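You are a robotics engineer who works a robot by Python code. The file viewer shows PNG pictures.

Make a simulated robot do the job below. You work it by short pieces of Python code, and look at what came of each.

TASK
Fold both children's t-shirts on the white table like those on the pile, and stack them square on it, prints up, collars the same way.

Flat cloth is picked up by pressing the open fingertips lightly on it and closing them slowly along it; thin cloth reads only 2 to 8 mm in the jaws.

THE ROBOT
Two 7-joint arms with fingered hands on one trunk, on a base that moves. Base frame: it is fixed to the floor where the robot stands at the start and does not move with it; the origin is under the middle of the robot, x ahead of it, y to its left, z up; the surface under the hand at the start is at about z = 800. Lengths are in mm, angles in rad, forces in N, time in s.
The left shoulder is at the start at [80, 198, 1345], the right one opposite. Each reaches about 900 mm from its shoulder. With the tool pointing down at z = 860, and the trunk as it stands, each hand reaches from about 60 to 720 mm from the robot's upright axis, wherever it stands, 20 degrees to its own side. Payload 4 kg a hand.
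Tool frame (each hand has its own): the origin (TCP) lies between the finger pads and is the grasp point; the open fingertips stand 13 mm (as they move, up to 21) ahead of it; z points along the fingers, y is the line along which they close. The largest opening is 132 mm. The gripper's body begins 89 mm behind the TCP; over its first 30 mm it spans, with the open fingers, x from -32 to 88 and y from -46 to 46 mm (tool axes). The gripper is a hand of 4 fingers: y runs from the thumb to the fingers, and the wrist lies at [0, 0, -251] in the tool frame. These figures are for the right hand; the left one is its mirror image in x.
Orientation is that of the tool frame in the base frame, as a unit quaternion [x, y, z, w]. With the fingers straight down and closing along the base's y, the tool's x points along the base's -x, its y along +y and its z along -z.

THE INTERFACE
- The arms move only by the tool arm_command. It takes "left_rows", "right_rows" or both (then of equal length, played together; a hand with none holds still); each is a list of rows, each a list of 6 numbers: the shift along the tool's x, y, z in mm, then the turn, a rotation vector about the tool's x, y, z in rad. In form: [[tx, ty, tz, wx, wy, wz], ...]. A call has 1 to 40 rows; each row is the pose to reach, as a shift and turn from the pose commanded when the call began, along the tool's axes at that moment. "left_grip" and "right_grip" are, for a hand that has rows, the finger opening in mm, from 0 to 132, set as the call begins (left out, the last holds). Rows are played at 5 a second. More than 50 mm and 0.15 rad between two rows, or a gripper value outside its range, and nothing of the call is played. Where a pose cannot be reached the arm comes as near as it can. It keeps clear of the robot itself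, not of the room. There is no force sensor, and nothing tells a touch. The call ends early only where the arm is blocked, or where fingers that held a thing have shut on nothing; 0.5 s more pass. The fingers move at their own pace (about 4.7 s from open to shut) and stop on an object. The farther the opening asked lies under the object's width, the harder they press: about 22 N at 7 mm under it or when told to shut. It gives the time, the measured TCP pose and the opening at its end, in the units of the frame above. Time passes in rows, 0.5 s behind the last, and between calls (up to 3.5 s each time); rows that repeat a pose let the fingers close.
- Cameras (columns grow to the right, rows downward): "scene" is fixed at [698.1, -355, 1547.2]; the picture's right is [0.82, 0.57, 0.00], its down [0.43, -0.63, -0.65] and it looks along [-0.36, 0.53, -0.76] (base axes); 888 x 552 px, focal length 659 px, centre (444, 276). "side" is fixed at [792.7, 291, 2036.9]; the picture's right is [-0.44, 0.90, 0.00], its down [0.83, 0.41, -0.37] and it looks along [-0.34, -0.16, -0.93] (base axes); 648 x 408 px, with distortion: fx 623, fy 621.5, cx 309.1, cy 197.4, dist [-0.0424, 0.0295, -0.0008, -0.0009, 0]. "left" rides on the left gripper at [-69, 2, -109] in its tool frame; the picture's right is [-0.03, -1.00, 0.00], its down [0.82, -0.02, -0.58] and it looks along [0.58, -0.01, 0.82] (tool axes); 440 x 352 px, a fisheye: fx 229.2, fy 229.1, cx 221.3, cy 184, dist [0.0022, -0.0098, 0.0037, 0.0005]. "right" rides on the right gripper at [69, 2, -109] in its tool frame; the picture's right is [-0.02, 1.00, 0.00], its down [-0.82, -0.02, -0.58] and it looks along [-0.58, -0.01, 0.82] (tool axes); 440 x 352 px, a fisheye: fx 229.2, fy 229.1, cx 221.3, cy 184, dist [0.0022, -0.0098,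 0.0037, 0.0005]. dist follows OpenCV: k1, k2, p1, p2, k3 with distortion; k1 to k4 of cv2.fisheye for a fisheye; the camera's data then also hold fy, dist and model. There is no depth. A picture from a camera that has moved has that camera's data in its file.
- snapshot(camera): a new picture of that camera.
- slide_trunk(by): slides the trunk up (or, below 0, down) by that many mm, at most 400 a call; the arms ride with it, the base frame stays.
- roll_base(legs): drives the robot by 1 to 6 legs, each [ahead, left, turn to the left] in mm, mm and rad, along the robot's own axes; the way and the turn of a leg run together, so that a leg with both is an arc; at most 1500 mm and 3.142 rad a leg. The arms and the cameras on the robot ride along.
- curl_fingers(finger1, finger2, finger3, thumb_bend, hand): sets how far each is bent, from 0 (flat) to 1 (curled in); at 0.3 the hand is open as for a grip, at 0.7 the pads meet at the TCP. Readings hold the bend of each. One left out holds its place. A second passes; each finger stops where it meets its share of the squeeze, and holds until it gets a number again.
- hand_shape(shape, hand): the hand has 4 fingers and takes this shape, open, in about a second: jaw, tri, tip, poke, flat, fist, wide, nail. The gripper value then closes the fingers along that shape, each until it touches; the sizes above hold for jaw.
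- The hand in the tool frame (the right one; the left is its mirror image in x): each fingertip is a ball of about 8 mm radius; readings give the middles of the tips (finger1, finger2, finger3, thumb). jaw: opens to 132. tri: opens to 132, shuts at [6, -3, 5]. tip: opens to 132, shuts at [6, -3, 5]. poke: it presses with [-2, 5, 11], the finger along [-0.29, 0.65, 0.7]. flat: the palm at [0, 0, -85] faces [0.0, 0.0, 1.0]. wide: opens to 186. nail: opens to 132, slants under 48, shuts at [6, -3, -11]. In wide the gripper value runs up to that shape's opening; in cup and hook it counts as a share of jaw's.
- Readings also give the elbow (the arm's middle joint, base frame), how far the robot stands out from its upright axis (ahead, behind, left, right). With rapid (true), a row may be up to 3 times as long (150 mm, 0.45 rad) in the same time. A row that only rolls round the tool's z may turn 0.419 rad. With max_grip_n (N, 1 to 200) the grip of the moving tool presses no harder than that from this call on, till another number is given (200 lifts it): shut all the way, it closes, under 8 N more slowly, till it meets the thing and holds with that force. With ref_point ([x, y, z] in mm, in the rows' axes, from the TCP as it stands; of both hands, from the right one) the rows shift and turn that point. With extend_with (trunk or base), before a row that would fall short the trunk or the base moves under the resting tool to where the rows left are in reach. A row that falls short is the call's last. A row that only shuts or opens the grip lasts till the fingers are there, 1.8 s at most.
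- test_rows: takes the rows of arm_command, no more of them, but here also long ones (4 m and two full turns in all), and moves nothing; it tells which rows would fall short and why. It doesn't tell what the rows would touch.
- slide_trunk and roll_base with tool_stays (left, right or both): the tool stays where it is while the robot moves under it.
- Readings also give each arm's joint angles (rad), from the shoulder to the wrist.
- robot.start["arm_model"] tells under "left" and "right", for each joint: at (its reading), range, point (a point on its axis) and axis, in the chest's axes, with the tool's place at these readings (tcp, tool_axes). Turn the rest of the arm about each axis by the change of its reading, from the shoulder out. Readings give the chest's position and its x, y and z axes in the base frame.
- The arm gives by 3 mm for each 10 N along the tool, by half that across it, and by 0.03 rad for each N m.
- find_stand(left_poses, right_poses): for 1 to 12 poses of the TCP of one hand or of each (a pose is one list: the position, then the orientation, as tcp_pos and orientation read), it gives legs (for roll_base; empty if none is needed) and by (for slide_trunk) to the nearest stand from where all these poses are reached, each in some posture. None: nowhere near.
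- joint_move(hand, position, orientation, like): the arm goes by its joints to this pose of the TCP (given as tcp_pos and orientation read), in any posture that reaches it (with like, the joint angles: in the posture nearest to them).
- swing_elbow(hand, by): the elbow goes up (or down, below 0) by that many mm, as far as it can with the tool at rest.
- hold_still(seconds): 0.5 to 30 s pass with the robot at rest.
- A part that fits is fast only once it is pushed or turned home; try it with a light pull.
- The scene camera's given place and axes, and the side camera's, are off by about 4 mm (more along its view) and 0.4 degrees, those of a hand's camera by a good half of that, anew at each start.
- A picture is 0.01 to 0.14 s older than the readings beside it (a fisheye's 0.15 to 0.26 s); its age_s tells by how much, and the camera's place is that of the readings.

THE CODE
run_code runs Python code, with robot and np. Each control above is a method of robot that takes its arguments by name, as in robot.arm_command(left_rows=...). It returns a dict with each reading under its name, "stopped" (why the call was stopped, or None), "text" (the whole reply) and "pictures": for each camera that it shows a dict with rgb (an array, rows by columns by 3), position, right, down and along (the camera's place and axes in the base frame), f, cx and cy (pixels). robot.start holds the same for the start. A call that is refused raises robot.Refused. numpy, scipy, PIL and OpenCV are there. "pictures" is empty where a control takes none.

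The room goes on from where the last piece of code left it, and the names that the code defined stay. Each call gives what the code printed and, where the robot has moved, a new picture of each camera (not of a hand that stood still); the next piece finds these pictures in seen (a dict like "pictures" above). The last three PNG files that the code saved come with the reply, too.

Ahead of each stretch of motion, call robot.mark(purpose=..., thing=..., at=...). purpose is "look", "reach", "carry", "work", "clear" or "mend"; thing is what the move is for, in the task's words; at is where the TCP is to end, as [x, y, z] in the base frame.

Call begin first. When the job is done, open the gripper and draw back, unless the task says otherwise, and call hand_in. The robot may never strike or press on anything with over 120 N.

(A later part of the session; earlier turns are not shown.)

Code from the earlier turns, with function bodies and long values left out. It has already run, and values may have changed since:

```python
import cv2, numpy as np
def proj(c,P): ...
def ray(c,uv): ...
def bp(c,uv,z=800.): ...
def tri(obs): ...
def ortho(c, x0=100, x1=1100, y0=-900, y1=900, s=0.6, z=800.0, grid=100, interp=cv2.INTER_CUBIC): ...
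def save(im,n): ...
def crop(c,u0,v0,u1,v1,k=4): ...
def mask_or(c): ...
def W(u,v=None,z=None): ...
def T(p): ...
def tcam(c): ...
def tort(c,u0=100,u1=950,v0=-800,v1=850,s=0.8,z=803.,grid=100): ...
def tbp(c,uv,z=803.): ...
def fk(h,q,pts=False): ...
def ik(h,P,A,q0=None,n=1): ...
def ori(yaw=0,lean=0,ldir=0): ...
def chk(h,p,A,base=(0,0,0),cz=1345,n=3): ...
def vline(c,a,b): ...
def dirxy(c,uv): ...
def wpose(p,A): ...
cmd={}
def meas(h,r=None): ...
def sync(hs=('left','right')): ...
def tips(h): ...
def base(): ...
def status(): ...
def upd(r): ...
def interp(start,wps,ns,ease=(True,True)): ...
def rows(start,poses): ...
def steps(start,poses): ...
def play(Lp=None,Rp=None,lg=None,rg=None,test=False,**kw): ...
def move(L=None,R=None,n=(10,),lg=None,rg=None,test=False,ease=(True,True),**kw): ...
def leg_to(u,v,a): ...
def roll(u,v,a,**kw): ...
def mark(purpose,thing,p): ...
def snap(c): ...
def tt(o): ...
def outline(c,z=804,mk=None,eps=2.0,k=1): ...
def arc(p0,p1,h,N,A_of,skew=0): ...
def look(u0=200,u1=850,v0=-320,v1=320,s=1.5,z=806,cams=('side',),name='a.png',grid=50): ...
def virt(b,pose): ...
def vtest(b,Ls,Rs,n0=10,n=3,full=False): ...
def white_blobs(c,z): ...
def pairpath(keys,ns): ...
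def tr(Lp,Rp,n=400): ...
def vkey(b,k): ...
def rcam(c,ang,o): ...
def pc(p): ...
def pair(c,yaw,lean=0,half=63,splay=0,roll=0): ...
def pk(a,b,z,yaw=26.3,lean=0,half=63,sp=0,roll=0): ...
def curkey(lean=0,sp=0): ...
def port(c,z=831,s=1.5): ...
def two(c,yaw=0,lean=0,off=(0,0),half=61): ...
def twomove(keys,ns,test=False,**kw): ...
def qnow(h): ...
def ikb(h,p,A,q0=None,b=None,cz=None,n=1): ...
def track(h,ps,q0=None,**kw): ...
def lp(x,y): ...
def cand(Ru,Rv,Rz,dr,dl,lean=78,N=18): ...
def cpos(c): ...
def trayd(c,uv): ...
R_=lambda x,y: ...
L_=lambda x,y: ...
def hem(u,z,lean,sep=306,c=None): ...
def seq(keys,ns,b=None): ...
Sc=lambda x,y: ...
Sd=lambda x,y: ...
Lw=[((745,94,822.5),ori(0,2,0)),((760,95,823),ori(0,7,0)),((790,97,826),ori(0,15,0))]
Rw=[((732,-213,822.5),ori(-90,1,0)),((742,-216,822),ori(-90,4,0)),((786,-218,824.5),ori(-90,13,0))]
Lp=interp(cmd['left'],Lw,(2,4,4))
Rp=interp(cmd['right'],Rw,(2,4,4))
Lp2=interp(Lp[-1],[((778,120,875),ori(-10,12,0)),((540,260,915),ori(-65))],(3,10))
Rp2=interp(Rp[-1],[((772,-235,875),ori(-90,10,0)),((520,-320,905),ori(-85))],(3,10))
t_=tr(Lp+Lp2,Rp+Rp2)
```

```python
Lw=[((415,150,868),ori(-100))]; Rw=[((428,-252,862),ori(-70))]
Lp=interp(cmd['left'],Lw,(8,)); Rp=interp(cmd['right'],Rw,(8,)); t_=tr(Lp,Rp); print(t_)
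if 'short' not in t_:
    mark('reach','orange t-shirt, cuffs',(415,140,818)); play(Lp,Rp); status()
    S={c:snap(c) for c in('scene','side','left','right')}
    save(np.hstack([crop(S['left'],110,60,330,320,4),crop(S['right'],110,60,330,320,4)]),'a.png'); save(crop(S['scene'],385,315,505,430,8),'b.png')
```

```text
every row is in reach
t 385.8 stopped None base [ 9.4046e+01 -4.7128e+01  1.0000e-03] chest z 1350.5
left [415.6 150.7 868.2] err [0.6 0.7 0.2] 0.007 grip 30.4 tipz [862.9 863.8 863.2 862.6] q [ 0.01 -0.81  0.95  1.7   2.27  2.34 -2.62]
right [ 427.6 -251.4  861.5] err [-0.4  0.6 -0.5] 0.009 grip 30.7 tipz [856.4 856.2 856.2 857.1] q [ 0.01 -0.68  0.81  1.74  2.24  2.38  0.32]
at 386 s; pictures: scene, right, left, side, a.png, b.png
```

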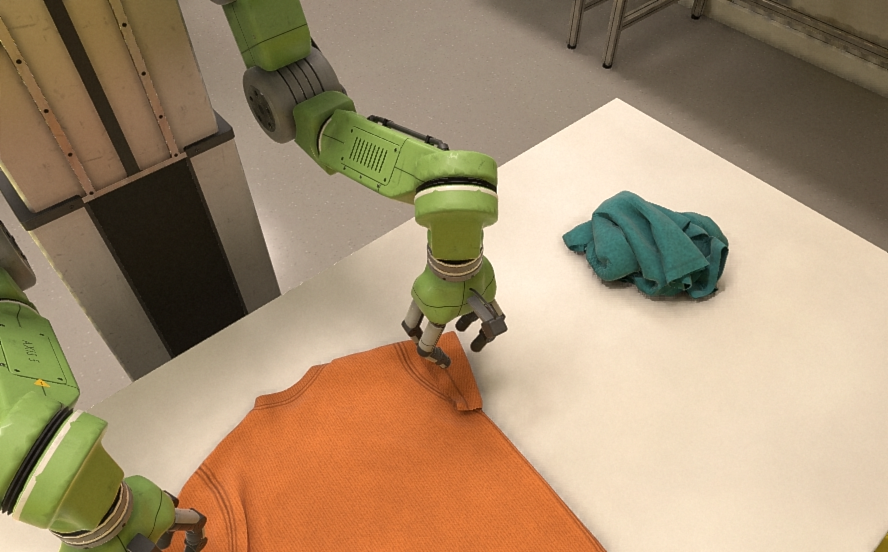

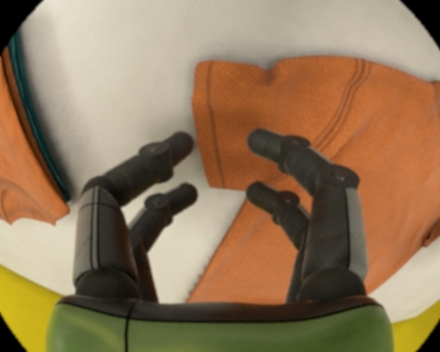

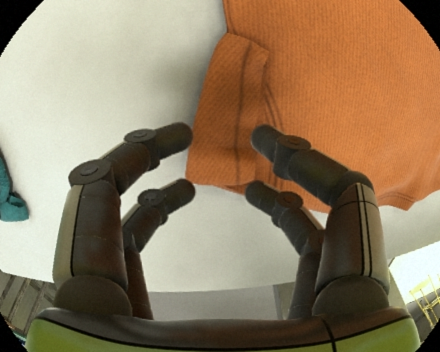

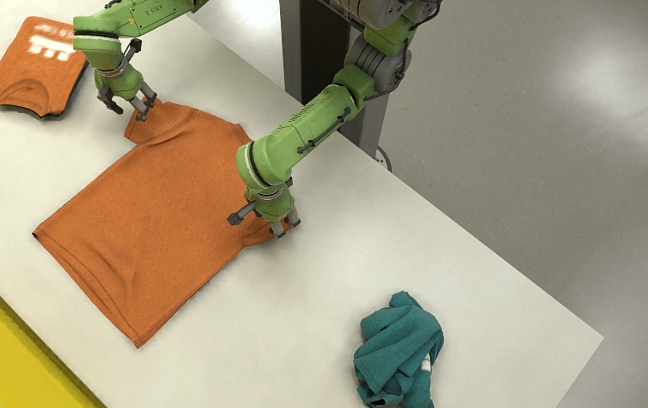

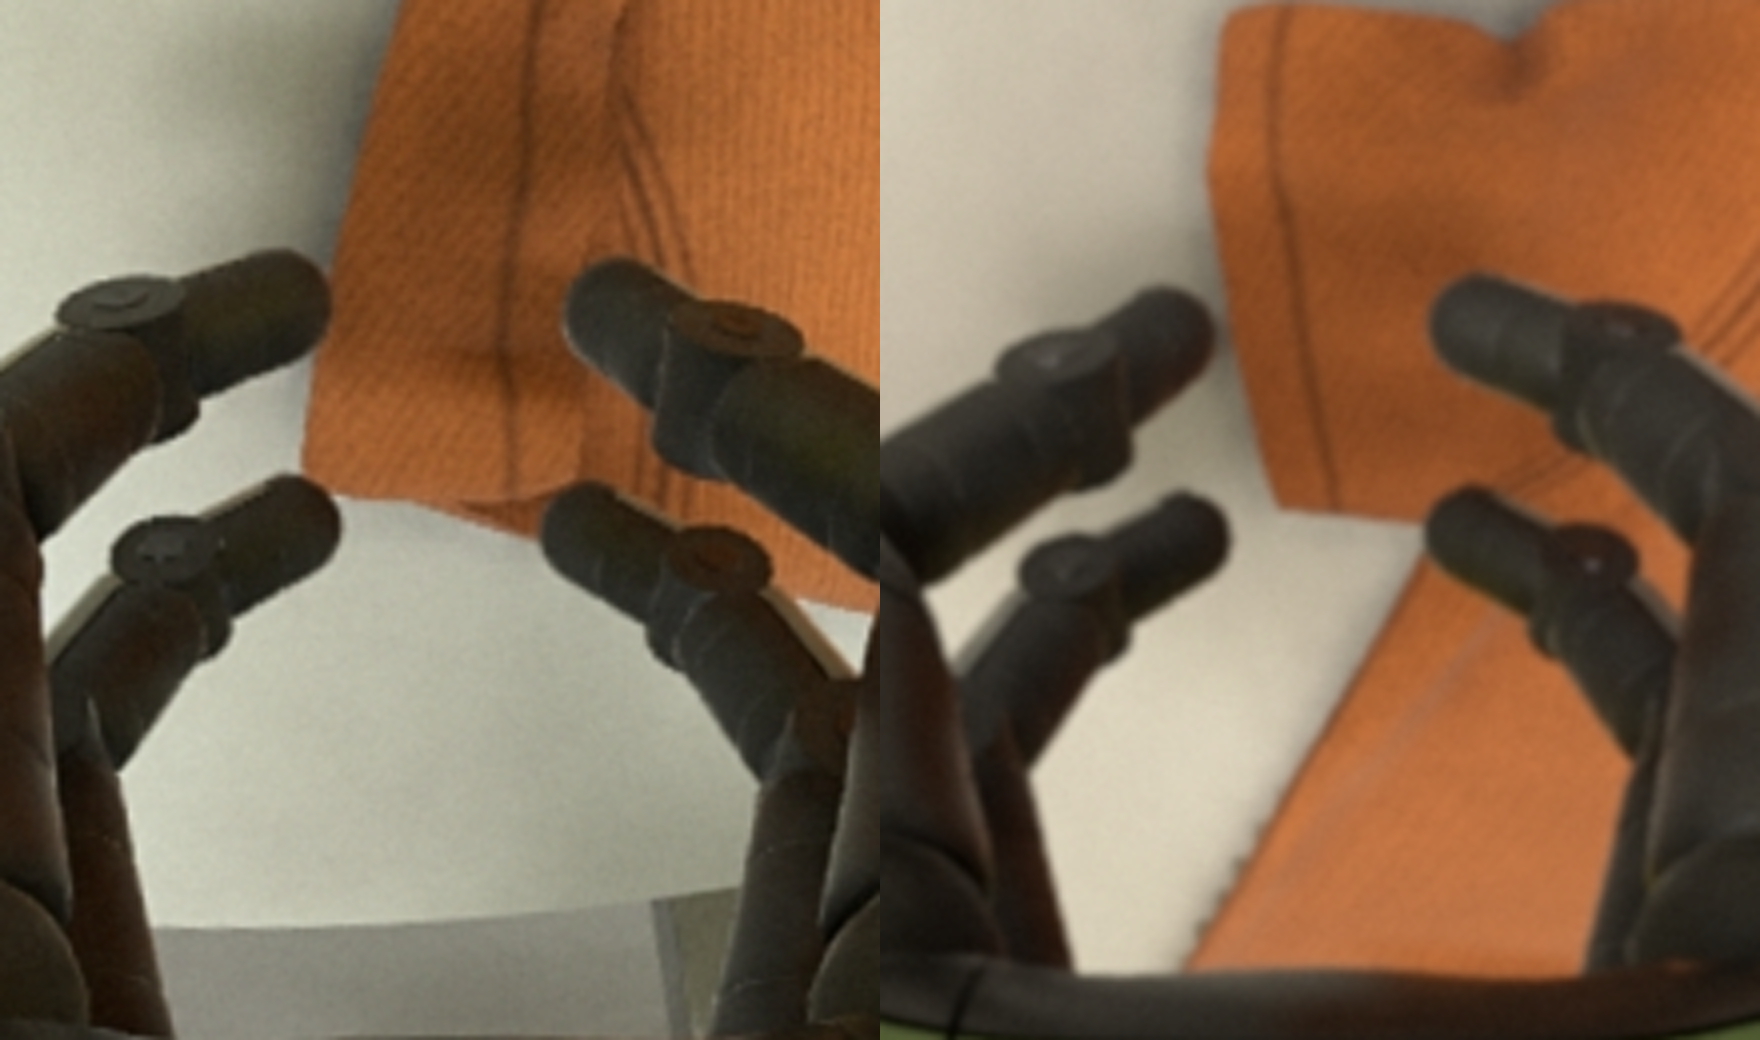

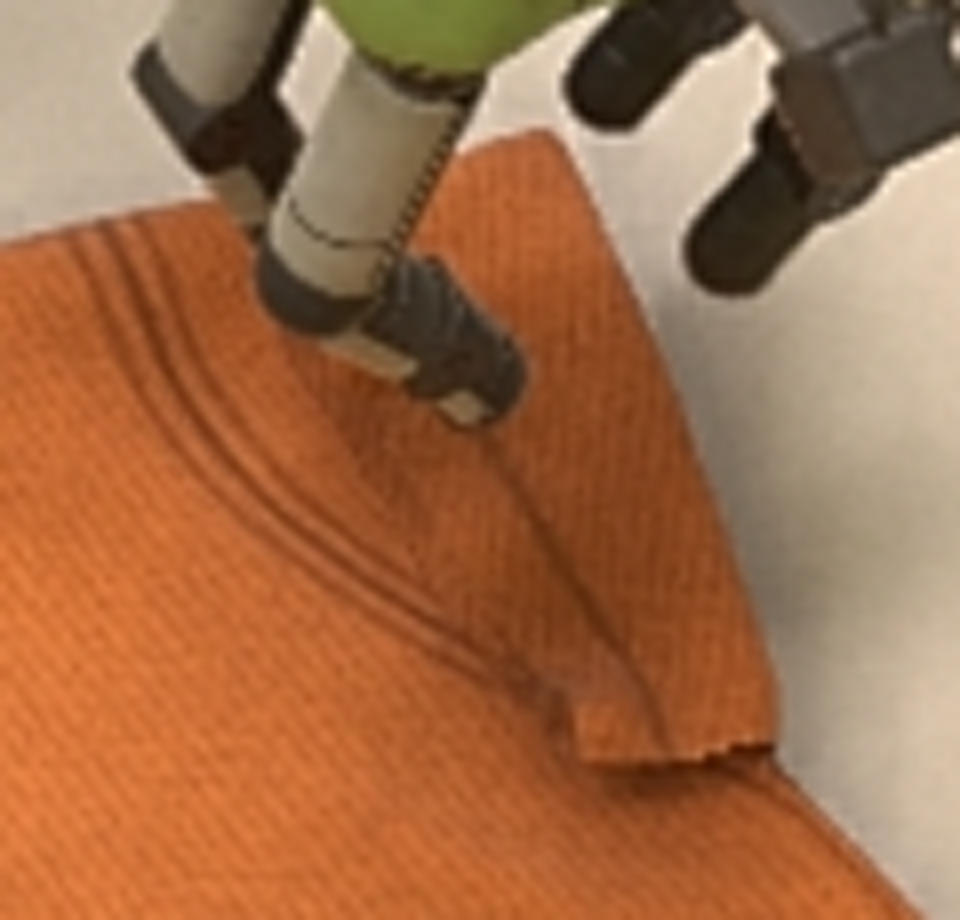

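```python
Sc=lambda x,y:(S['scene'],(385+x/8-.44,315+y/8-.44))
save(crop(S['left'],170,15,300,215,6),'a.png')
print('low corner',tt([Sc(585,760),(S['left'],(268,53))]))
print('stitch low',tt([Sc(668,755),(S['left'],(251,42))]))
print('fold low',tt([Sc(775,745),(S['left'],(227,33))]))
print('fold top',tt([Sc(545,130),(S['left'],(186,178))]))
for z in(808,814): print(z,tbp(S['left'],[(268,53),(262,85),(258,120),(255,160),(254,180),(186,176),(193,130),(205,80)],z).round(0).tolist())
print(tbp(S['right'],[(197,64),(192,100),(209,186)],805).round(1))
```

```text
low corner (array([472.4, 110.4, 816.7]), [array([-0.6, -0.2]), array([-0.8, -1. ])])
stitch low (array([480.7, 120.7, 817. ]), [array([-0.3, -0.1]), array([-0.5, -0.4])])
fold low (array([489. , 135.5, 814.1]), [array([-0.4, -0. ]), array([-0.8, -0.5])])
fold top (array([375.8, 187.7, 809.5]), [array([0.1, 0.2]), array([-0.1,  0.3])])
808 [[471.0, 108.0, 808.0], [447.0, 115.0, 808.0], [420.0, 121.0, 808.0], [384.0, 126.0, 808.0], [364.0, 128.0, 808.0], [377.0, 187.0, 808.0], [419.0, 172.0, 808.0], [457.0, 156.0, 808.0]]
814 [[471.0, 109.0, 814.0], [449.0, 116.0, 814.0], [422.0, 121.0, 814.0], [388.0, 126.0, 814.0], [368.0, 129.0, 814.0], [381.0, 186.0, 814.0], [421.0, 171.0, 814.0], [458.0, 155.0, 814.0]]
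[[ 382.5 -285.4  805. ]
 [ 409.5 -281.4  805. ]
 [ 479.8 -247.3  805. ]]
at 386 s; pictures: a.png
```

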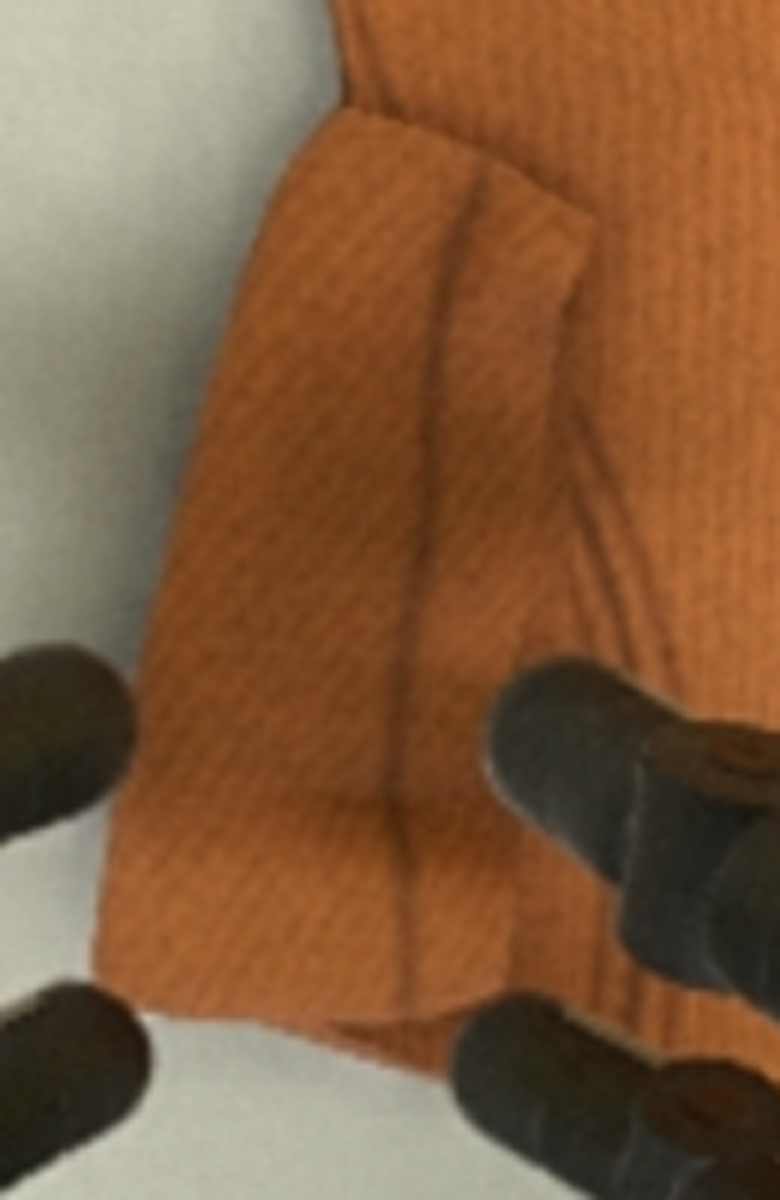

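```python
nR=np.array([.437,-.90,0]); nL=np.array([.17,.985,0])
pr=np.array([434,-269.5,813.])-26*nR; pl=np.array([407,149.5,818.])
AL=ori(-100); AR=ori(-64)
move([(pl+[0,0,14],AL),(pl,AL)],[(pr+[0,0,16],AR),(pr,AR)],n=(3,3),lg=27); status()
pl2=pl+10*nL+[0,0,.5]; pr2=pr-13*nR+[0,0,1]
move([(pl2,None),(pl2,None)],[(pr2,None),(pr2,None)],n=(4,3),lg=0,rg=0,ease=(False,True)); status()
mark('work','fold left side of orange t-shirt',(418,-75,835))
move([(pl2+[0,-22,36],None)],None,n=(4,)); status()
S={c:snap(c) for c in('scene','left','right')}
save(np.hstack([crop(S['left'],110,60,330,320,4),crop(S['right'],110,60,330,320,4)]),'a.png'); save(crop(S['scene'],385,315,505,430,8),'b.png')
```

```text
t 387.4 stopped None base [ 9.4046e+01 -4.7128e+01  1.0000e-03] chest z 1350.7
left [406.8 151.  819.1] err [-0.2  1.5  1.1] 0.004 grip 25.7 tipz [813.2 815.  813.7 813.4] q [ 0.01 -0.76  0.78  1.69  2.4   2.13 -2.49]
right [ 422.8 -245.   815.3] err [0.2 1.1 2.3] 0.005 grip 31.0 tipz [810.2 810.1 810.  810.8] q [-0.01 -0.63  0.66  1.72  2.38  2.17  0.37]
t 389.3 stopped None base [ 9.4046e+01 -4.7128e+01  1.0000e-03] chest z 1350.6
left [408.4 160.6 819.9] err [-0.3  1.3  1.4] 0.004 grip 0.0 tipz [812.9 813.9 813.8 814.4] q [ 0.05 -0.75  0.79  1.68  2.4   2.14 -2.53]
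right [ 417.6 -233.8  817. ] err [0.6 0.6 3. ] 0.008 grip 0.0 tipz [811.2 810.3 810.1 810.4] q [-0.05 -0.65  0.66  1.74  2.38  2.17  0.41]
t 390.5 stopped None base [ 9.4046e+01 -4.7128e+01  1.0000e-03] chest z 1350.6
left [408.6 138.2 854.8] err [-0.1  0.9  0.3] 0.003 grip 0.0 tipz [847.9 848.8 848.6 849.3] q [-0.04 -0.8   0.88  1.73  2.31  2.28 -2.52]
right [ 417.6 -233.6  816.5] err [0.7 0.8 2.5] 0.008 grip 0.0 tipz [810.7 810.7 810.4 810.5] q [-0.05 -0.65  0.66  1.74  2.38  2.17  0.41]
at 391 s; pictures: scene, right, left, side, a.png, b.png
```

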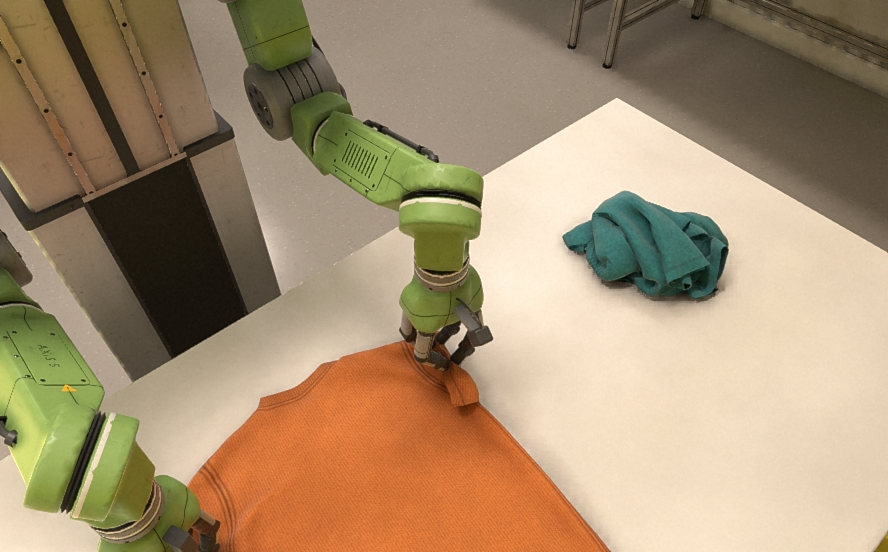

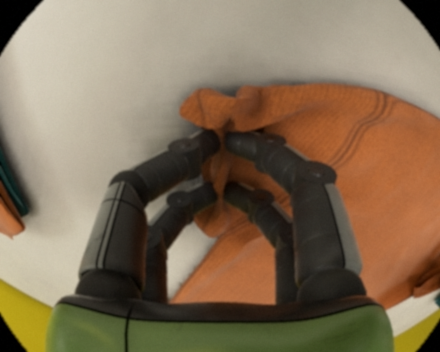

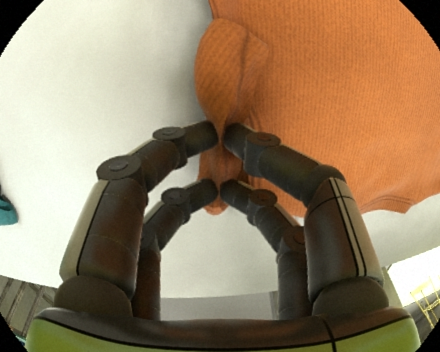

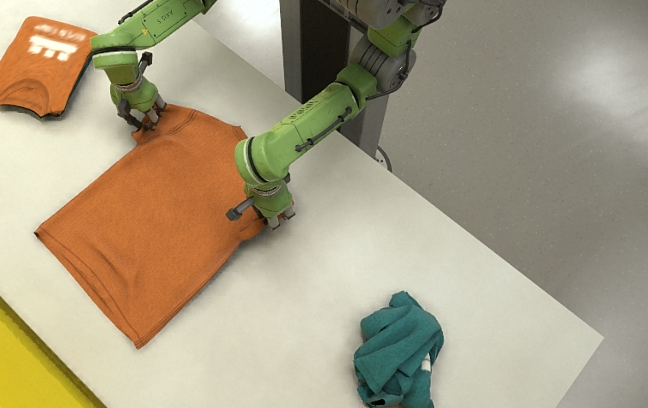

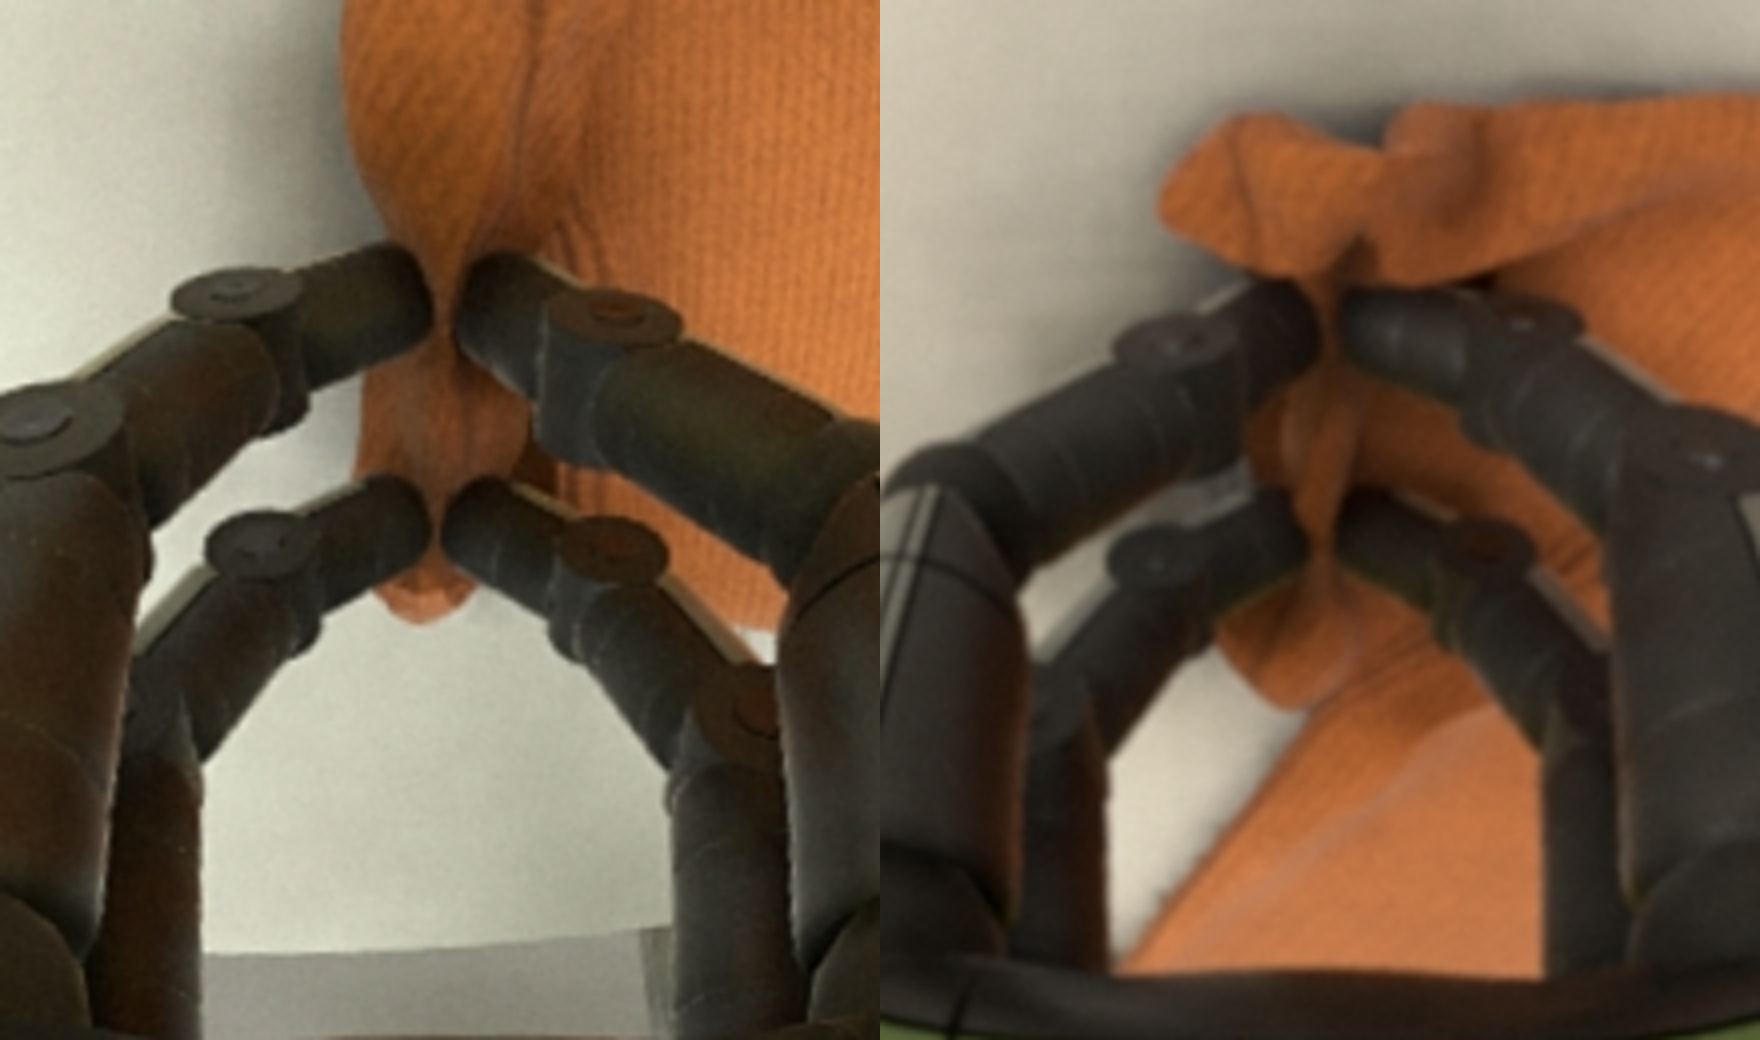

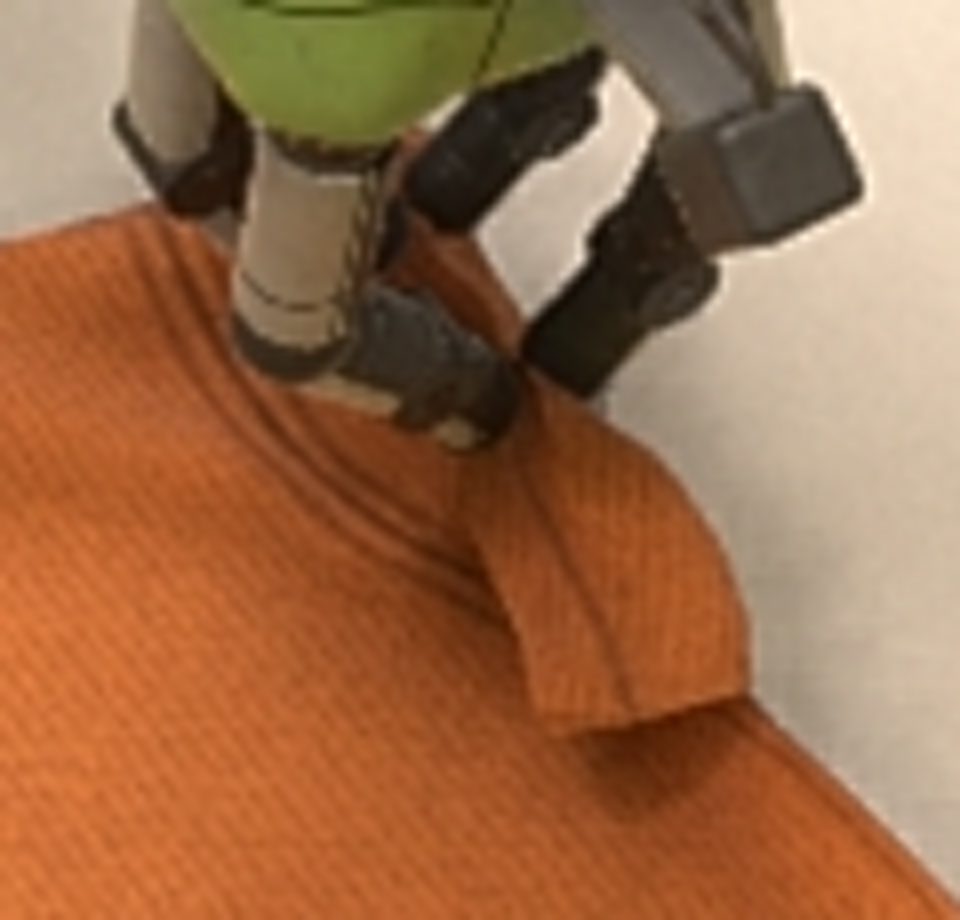

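```python
look(250,850,-350,280,1.5,805,('side','scene'))
```

```text
at 391 s; pictures: a.png
```

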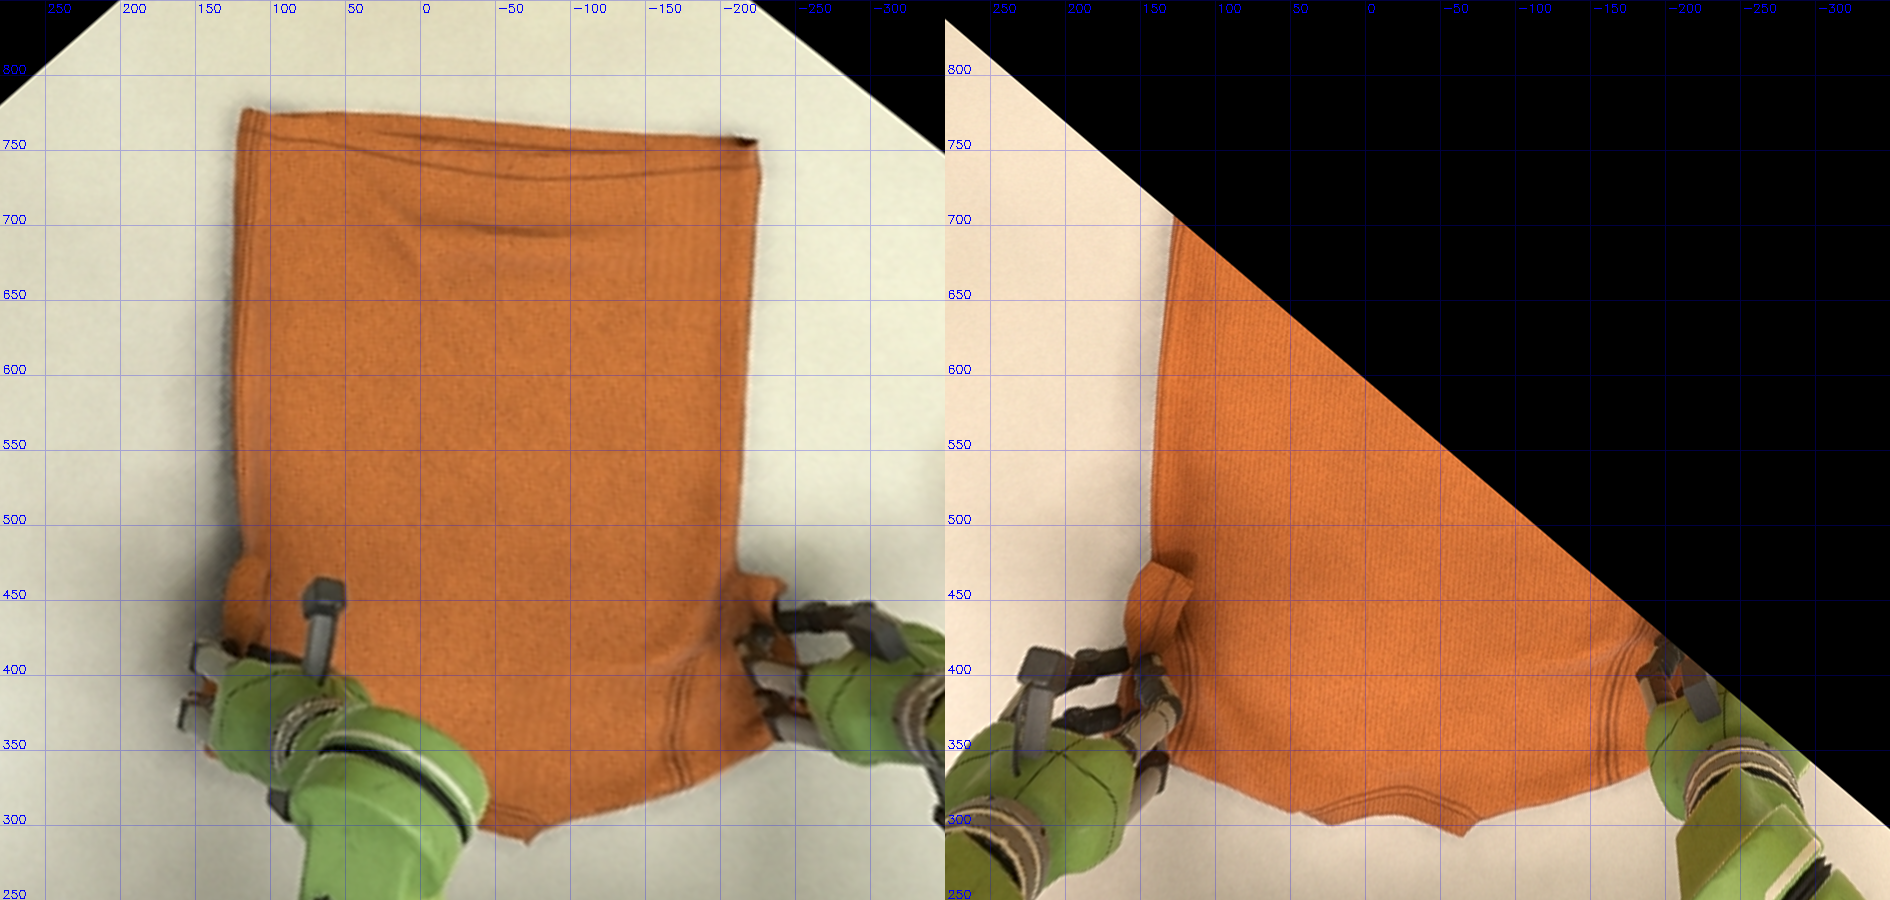

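```python
p0=cmd['left'][0]
Lw=[((414,95,885),ori(-94,4,100)),((422,40,893),ori(-85,9,105)),((429,-20,866),ori(-75,13,110)),((432,-50,836),ori(-70,15,110))]
Lp=interp(cmd['left'],Lw,(4,4,4,4))
Rp=interp(cmd['right'],[(cmd['right'][0]+[0,-3,7],ori(-64,14,116))],(16,))
t_=tr(Lp,Rp); print(t_)
if 'short' not in t_:
    play(Lp,Rp); status(); look(250,850,-350,280,1.5,810,('side','scene'))
```

```text
every row is in reach
t 394.4 stopped None base [ 9.4046e+01 -4.7128e+01  1.0000e-03] chest z 1353.8
left [432.1 -49.3 836.1] err [0.1 0.7 0.1] 0.006 grip 0.0 tipz [831.9 832.6 828.4 829.2] q [-0.75 -0.27  0.82  1.18  1.98  2.57 -1.55]
right [ 417.4 -237.2  820.1] err [ 0.4  0.2 -0.9] 0.006 grip 0.0 tipz [816.9 816.  811.9 812.9] q [ 0.16 -0.56  0.68  1.62  2.44  2.39  0.1 ]
at 394 s; pictures: scene, right, left, side, a.png
```

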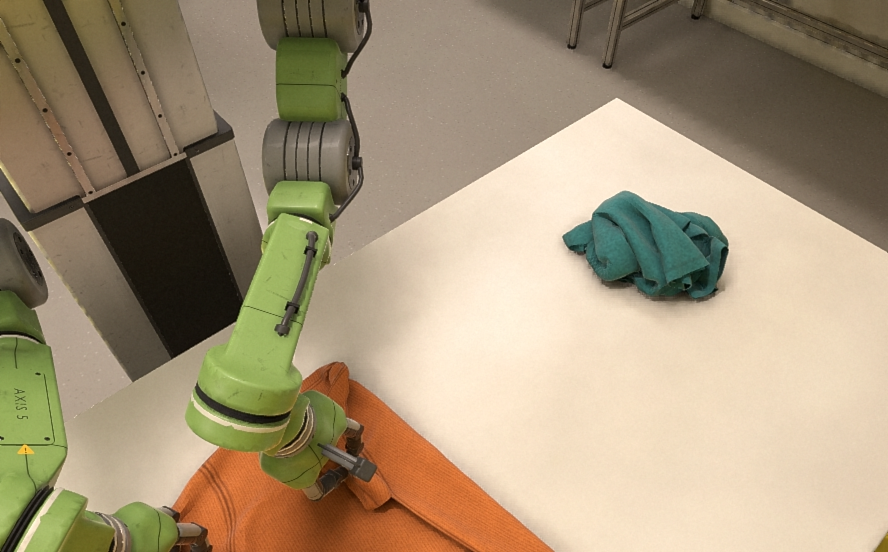

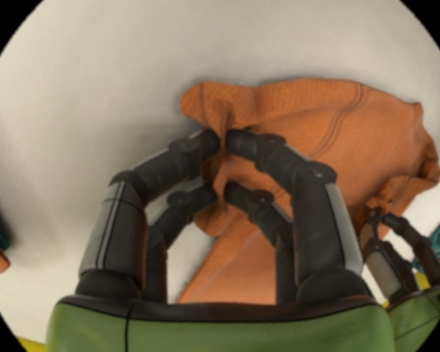

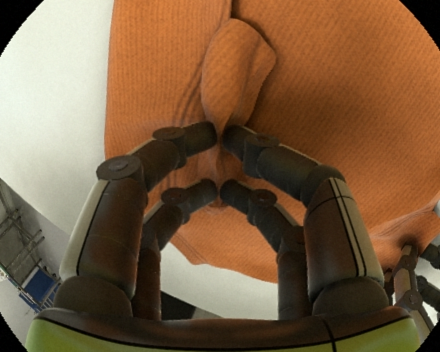

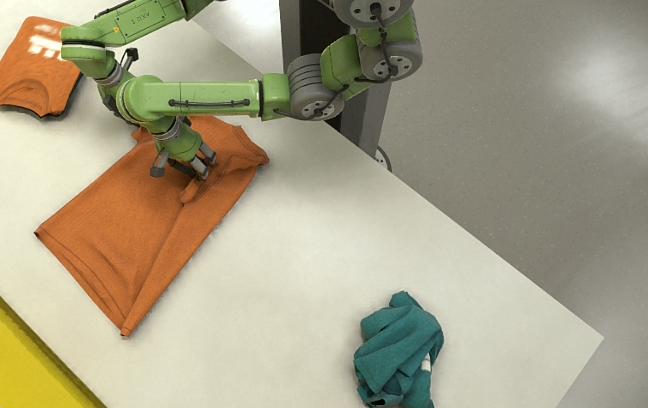

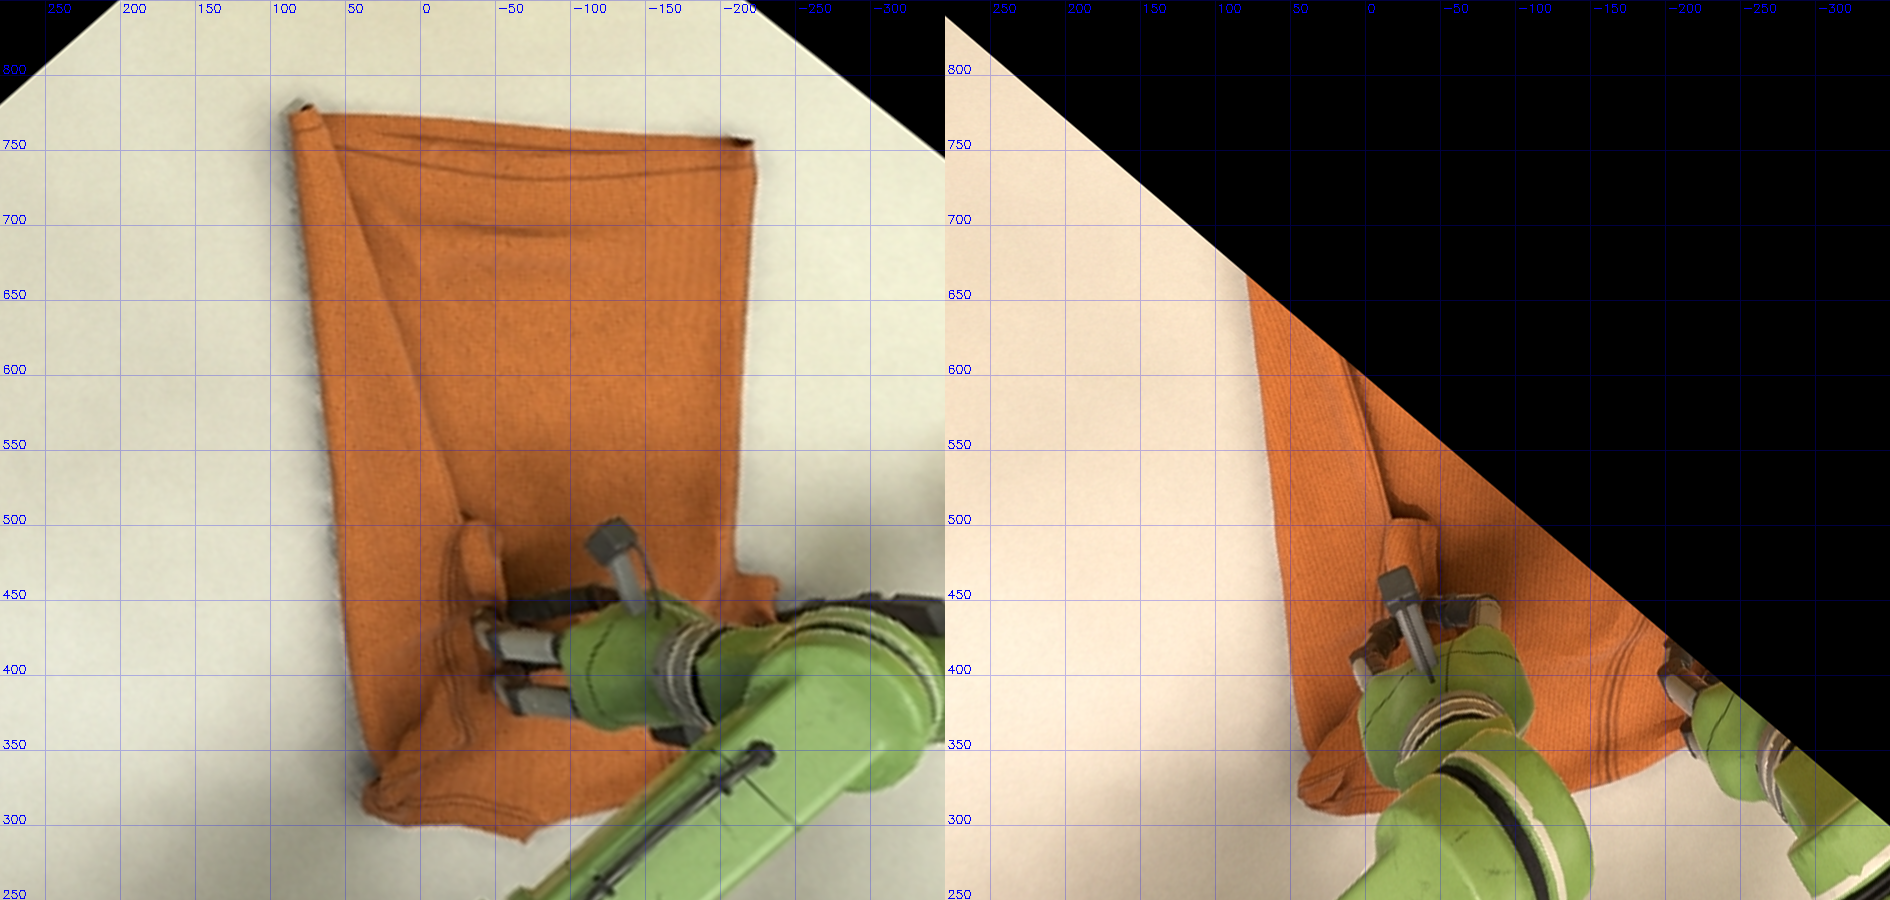

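```python
Lw=[((425,10,888),ori(-76,8,110)),((412,85,885),ori(-88,0,100)),((408,138,856),ori(-98,8,-90))]
Lp=interp(cmd['left'],Lw,(4,4,5))
t_=tr(Lp,[cmd['right']]*len(Lp)); print(t_)
if 'short' not in t_:
    mark('mend','left side fold of orange t-shirt',(398,-19,836))
    play(Lp,None); status(); look(250,850,-350,280,1.5,808,('side','scene'))
```

```text
every row is in reach
t 397.5 stopped None base [ 9.4046e+01 -4.7128e+01  1.0000e-03] chest z 1353.8
left [408.6 139.4 856.3] err [0.6 1.4 0.3] 0.008 grip 0.0 tipz [848.5 848.7 850.7 851.8] q [ 0.11 -0.85  0.96  1.66  2.48  2.24 -2.59]
right [ 417.  -236.9  820.2] err [ 0.   0.5 -0.8] 0.004 grip 0.0 tipz [817.  816.1 812.  813. ] q [ 0.16 -0.56  0.68  1.62  2.44  2.39  0.1 ]
at 398 s; pictures: scene, left, side, a.png
```

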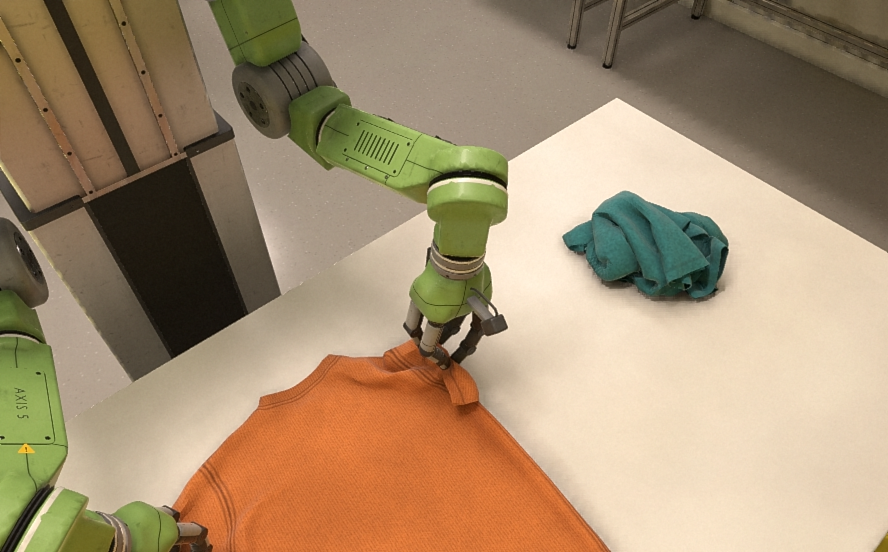

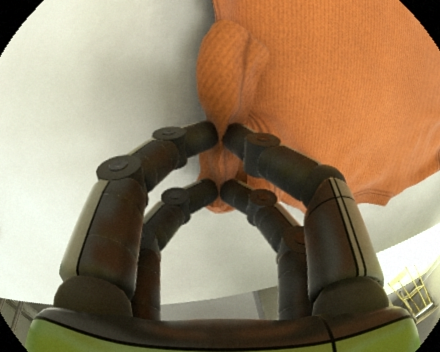

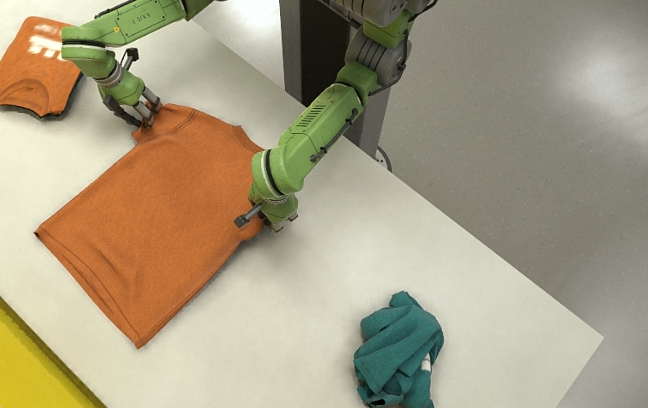

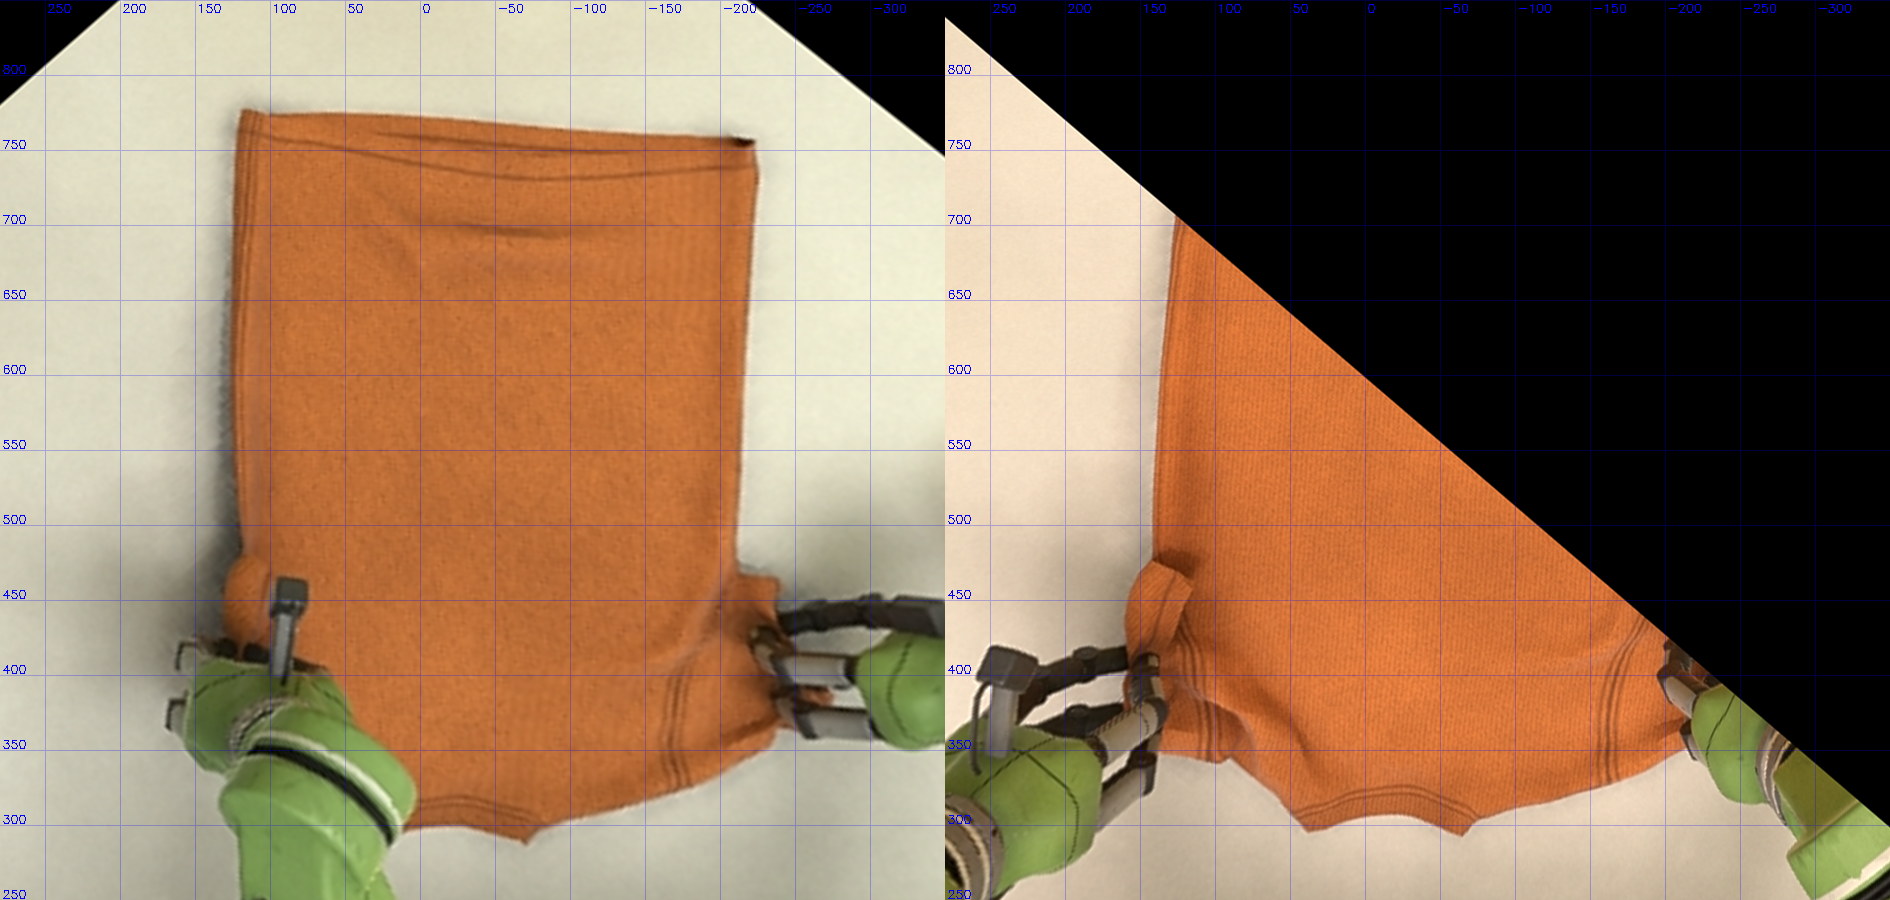

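```python
Lw=[((413,166,836),ori(-100,8,-90)),((410,120,868),ori(-94,0,100)),((406,65,878),ori(-85,7,105)),((402,12,862),ori(-76,13,110)),((400,-12,837),ori(-72,16,110))]
Lp=interp(cmd['left'],Lw,(4,4,4,4,4))
mark('work','fold left side of orange t-shirt',(400,-12,837))
play(Lp,None); status(); look(250,850,-350,280,1.5,810,('side','scene'))
```

```text
STOPPED stopped in row 2 (left hand): the arm was blocked (arm near the robot's body); the commanded pose is now the measured one
resync left [  8.8 153.2  18. ]
time_s: 398.8
left_tcp_pos: [431.4, 30.9, 855.0]
left_orientation: [0.201, 0.977, -0.066, -0.005]
left_gripper_width: 0.0
left_shape: jaw
left_bend: [0.69, 0.69, 0.7, 0.7]
left_fingertips: [[-18.0, 9.3, 6.9], [18.0, 9.3, 6.1], [18.3, -6.6, 6.2], [-17.2, -6.8, 5.8]]
left_joint angles: [0.113, -0.785, 0.859, 1.742, 2.431, 2.309, -2.639]
left_elbow: [138.0, 109.0, 1066.0]
right_tcp_pos: [341.6, -336.
t 398.8 stopped stopped in row 2 (left hand): the arm was blocked (arm near the robot's body); the commanded pose is now the measured one base [ 9.4046e+01 -4.7128e+01  1.0000e-03] chest z 1349.2
left [408.8 141.2 855. ] err [0. 0. 0.] 0.0 grip 0.0 tipz [847.2 847.4 849.4 850.4] q [ 0.11 -0.78  0.86  1.74  2.43  2.31 -2.64]
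right [ 416.9 -237.   820.1] err [-0.1  0.4 -0.9] 0.004 grip 0.0 tipz [816.9 816.  811.9 812.9] q [ 0.16 -0.61  0.77  1.58  2.45  2.38  0.11]
at 399 s; pictures: scene, side, a.png
```

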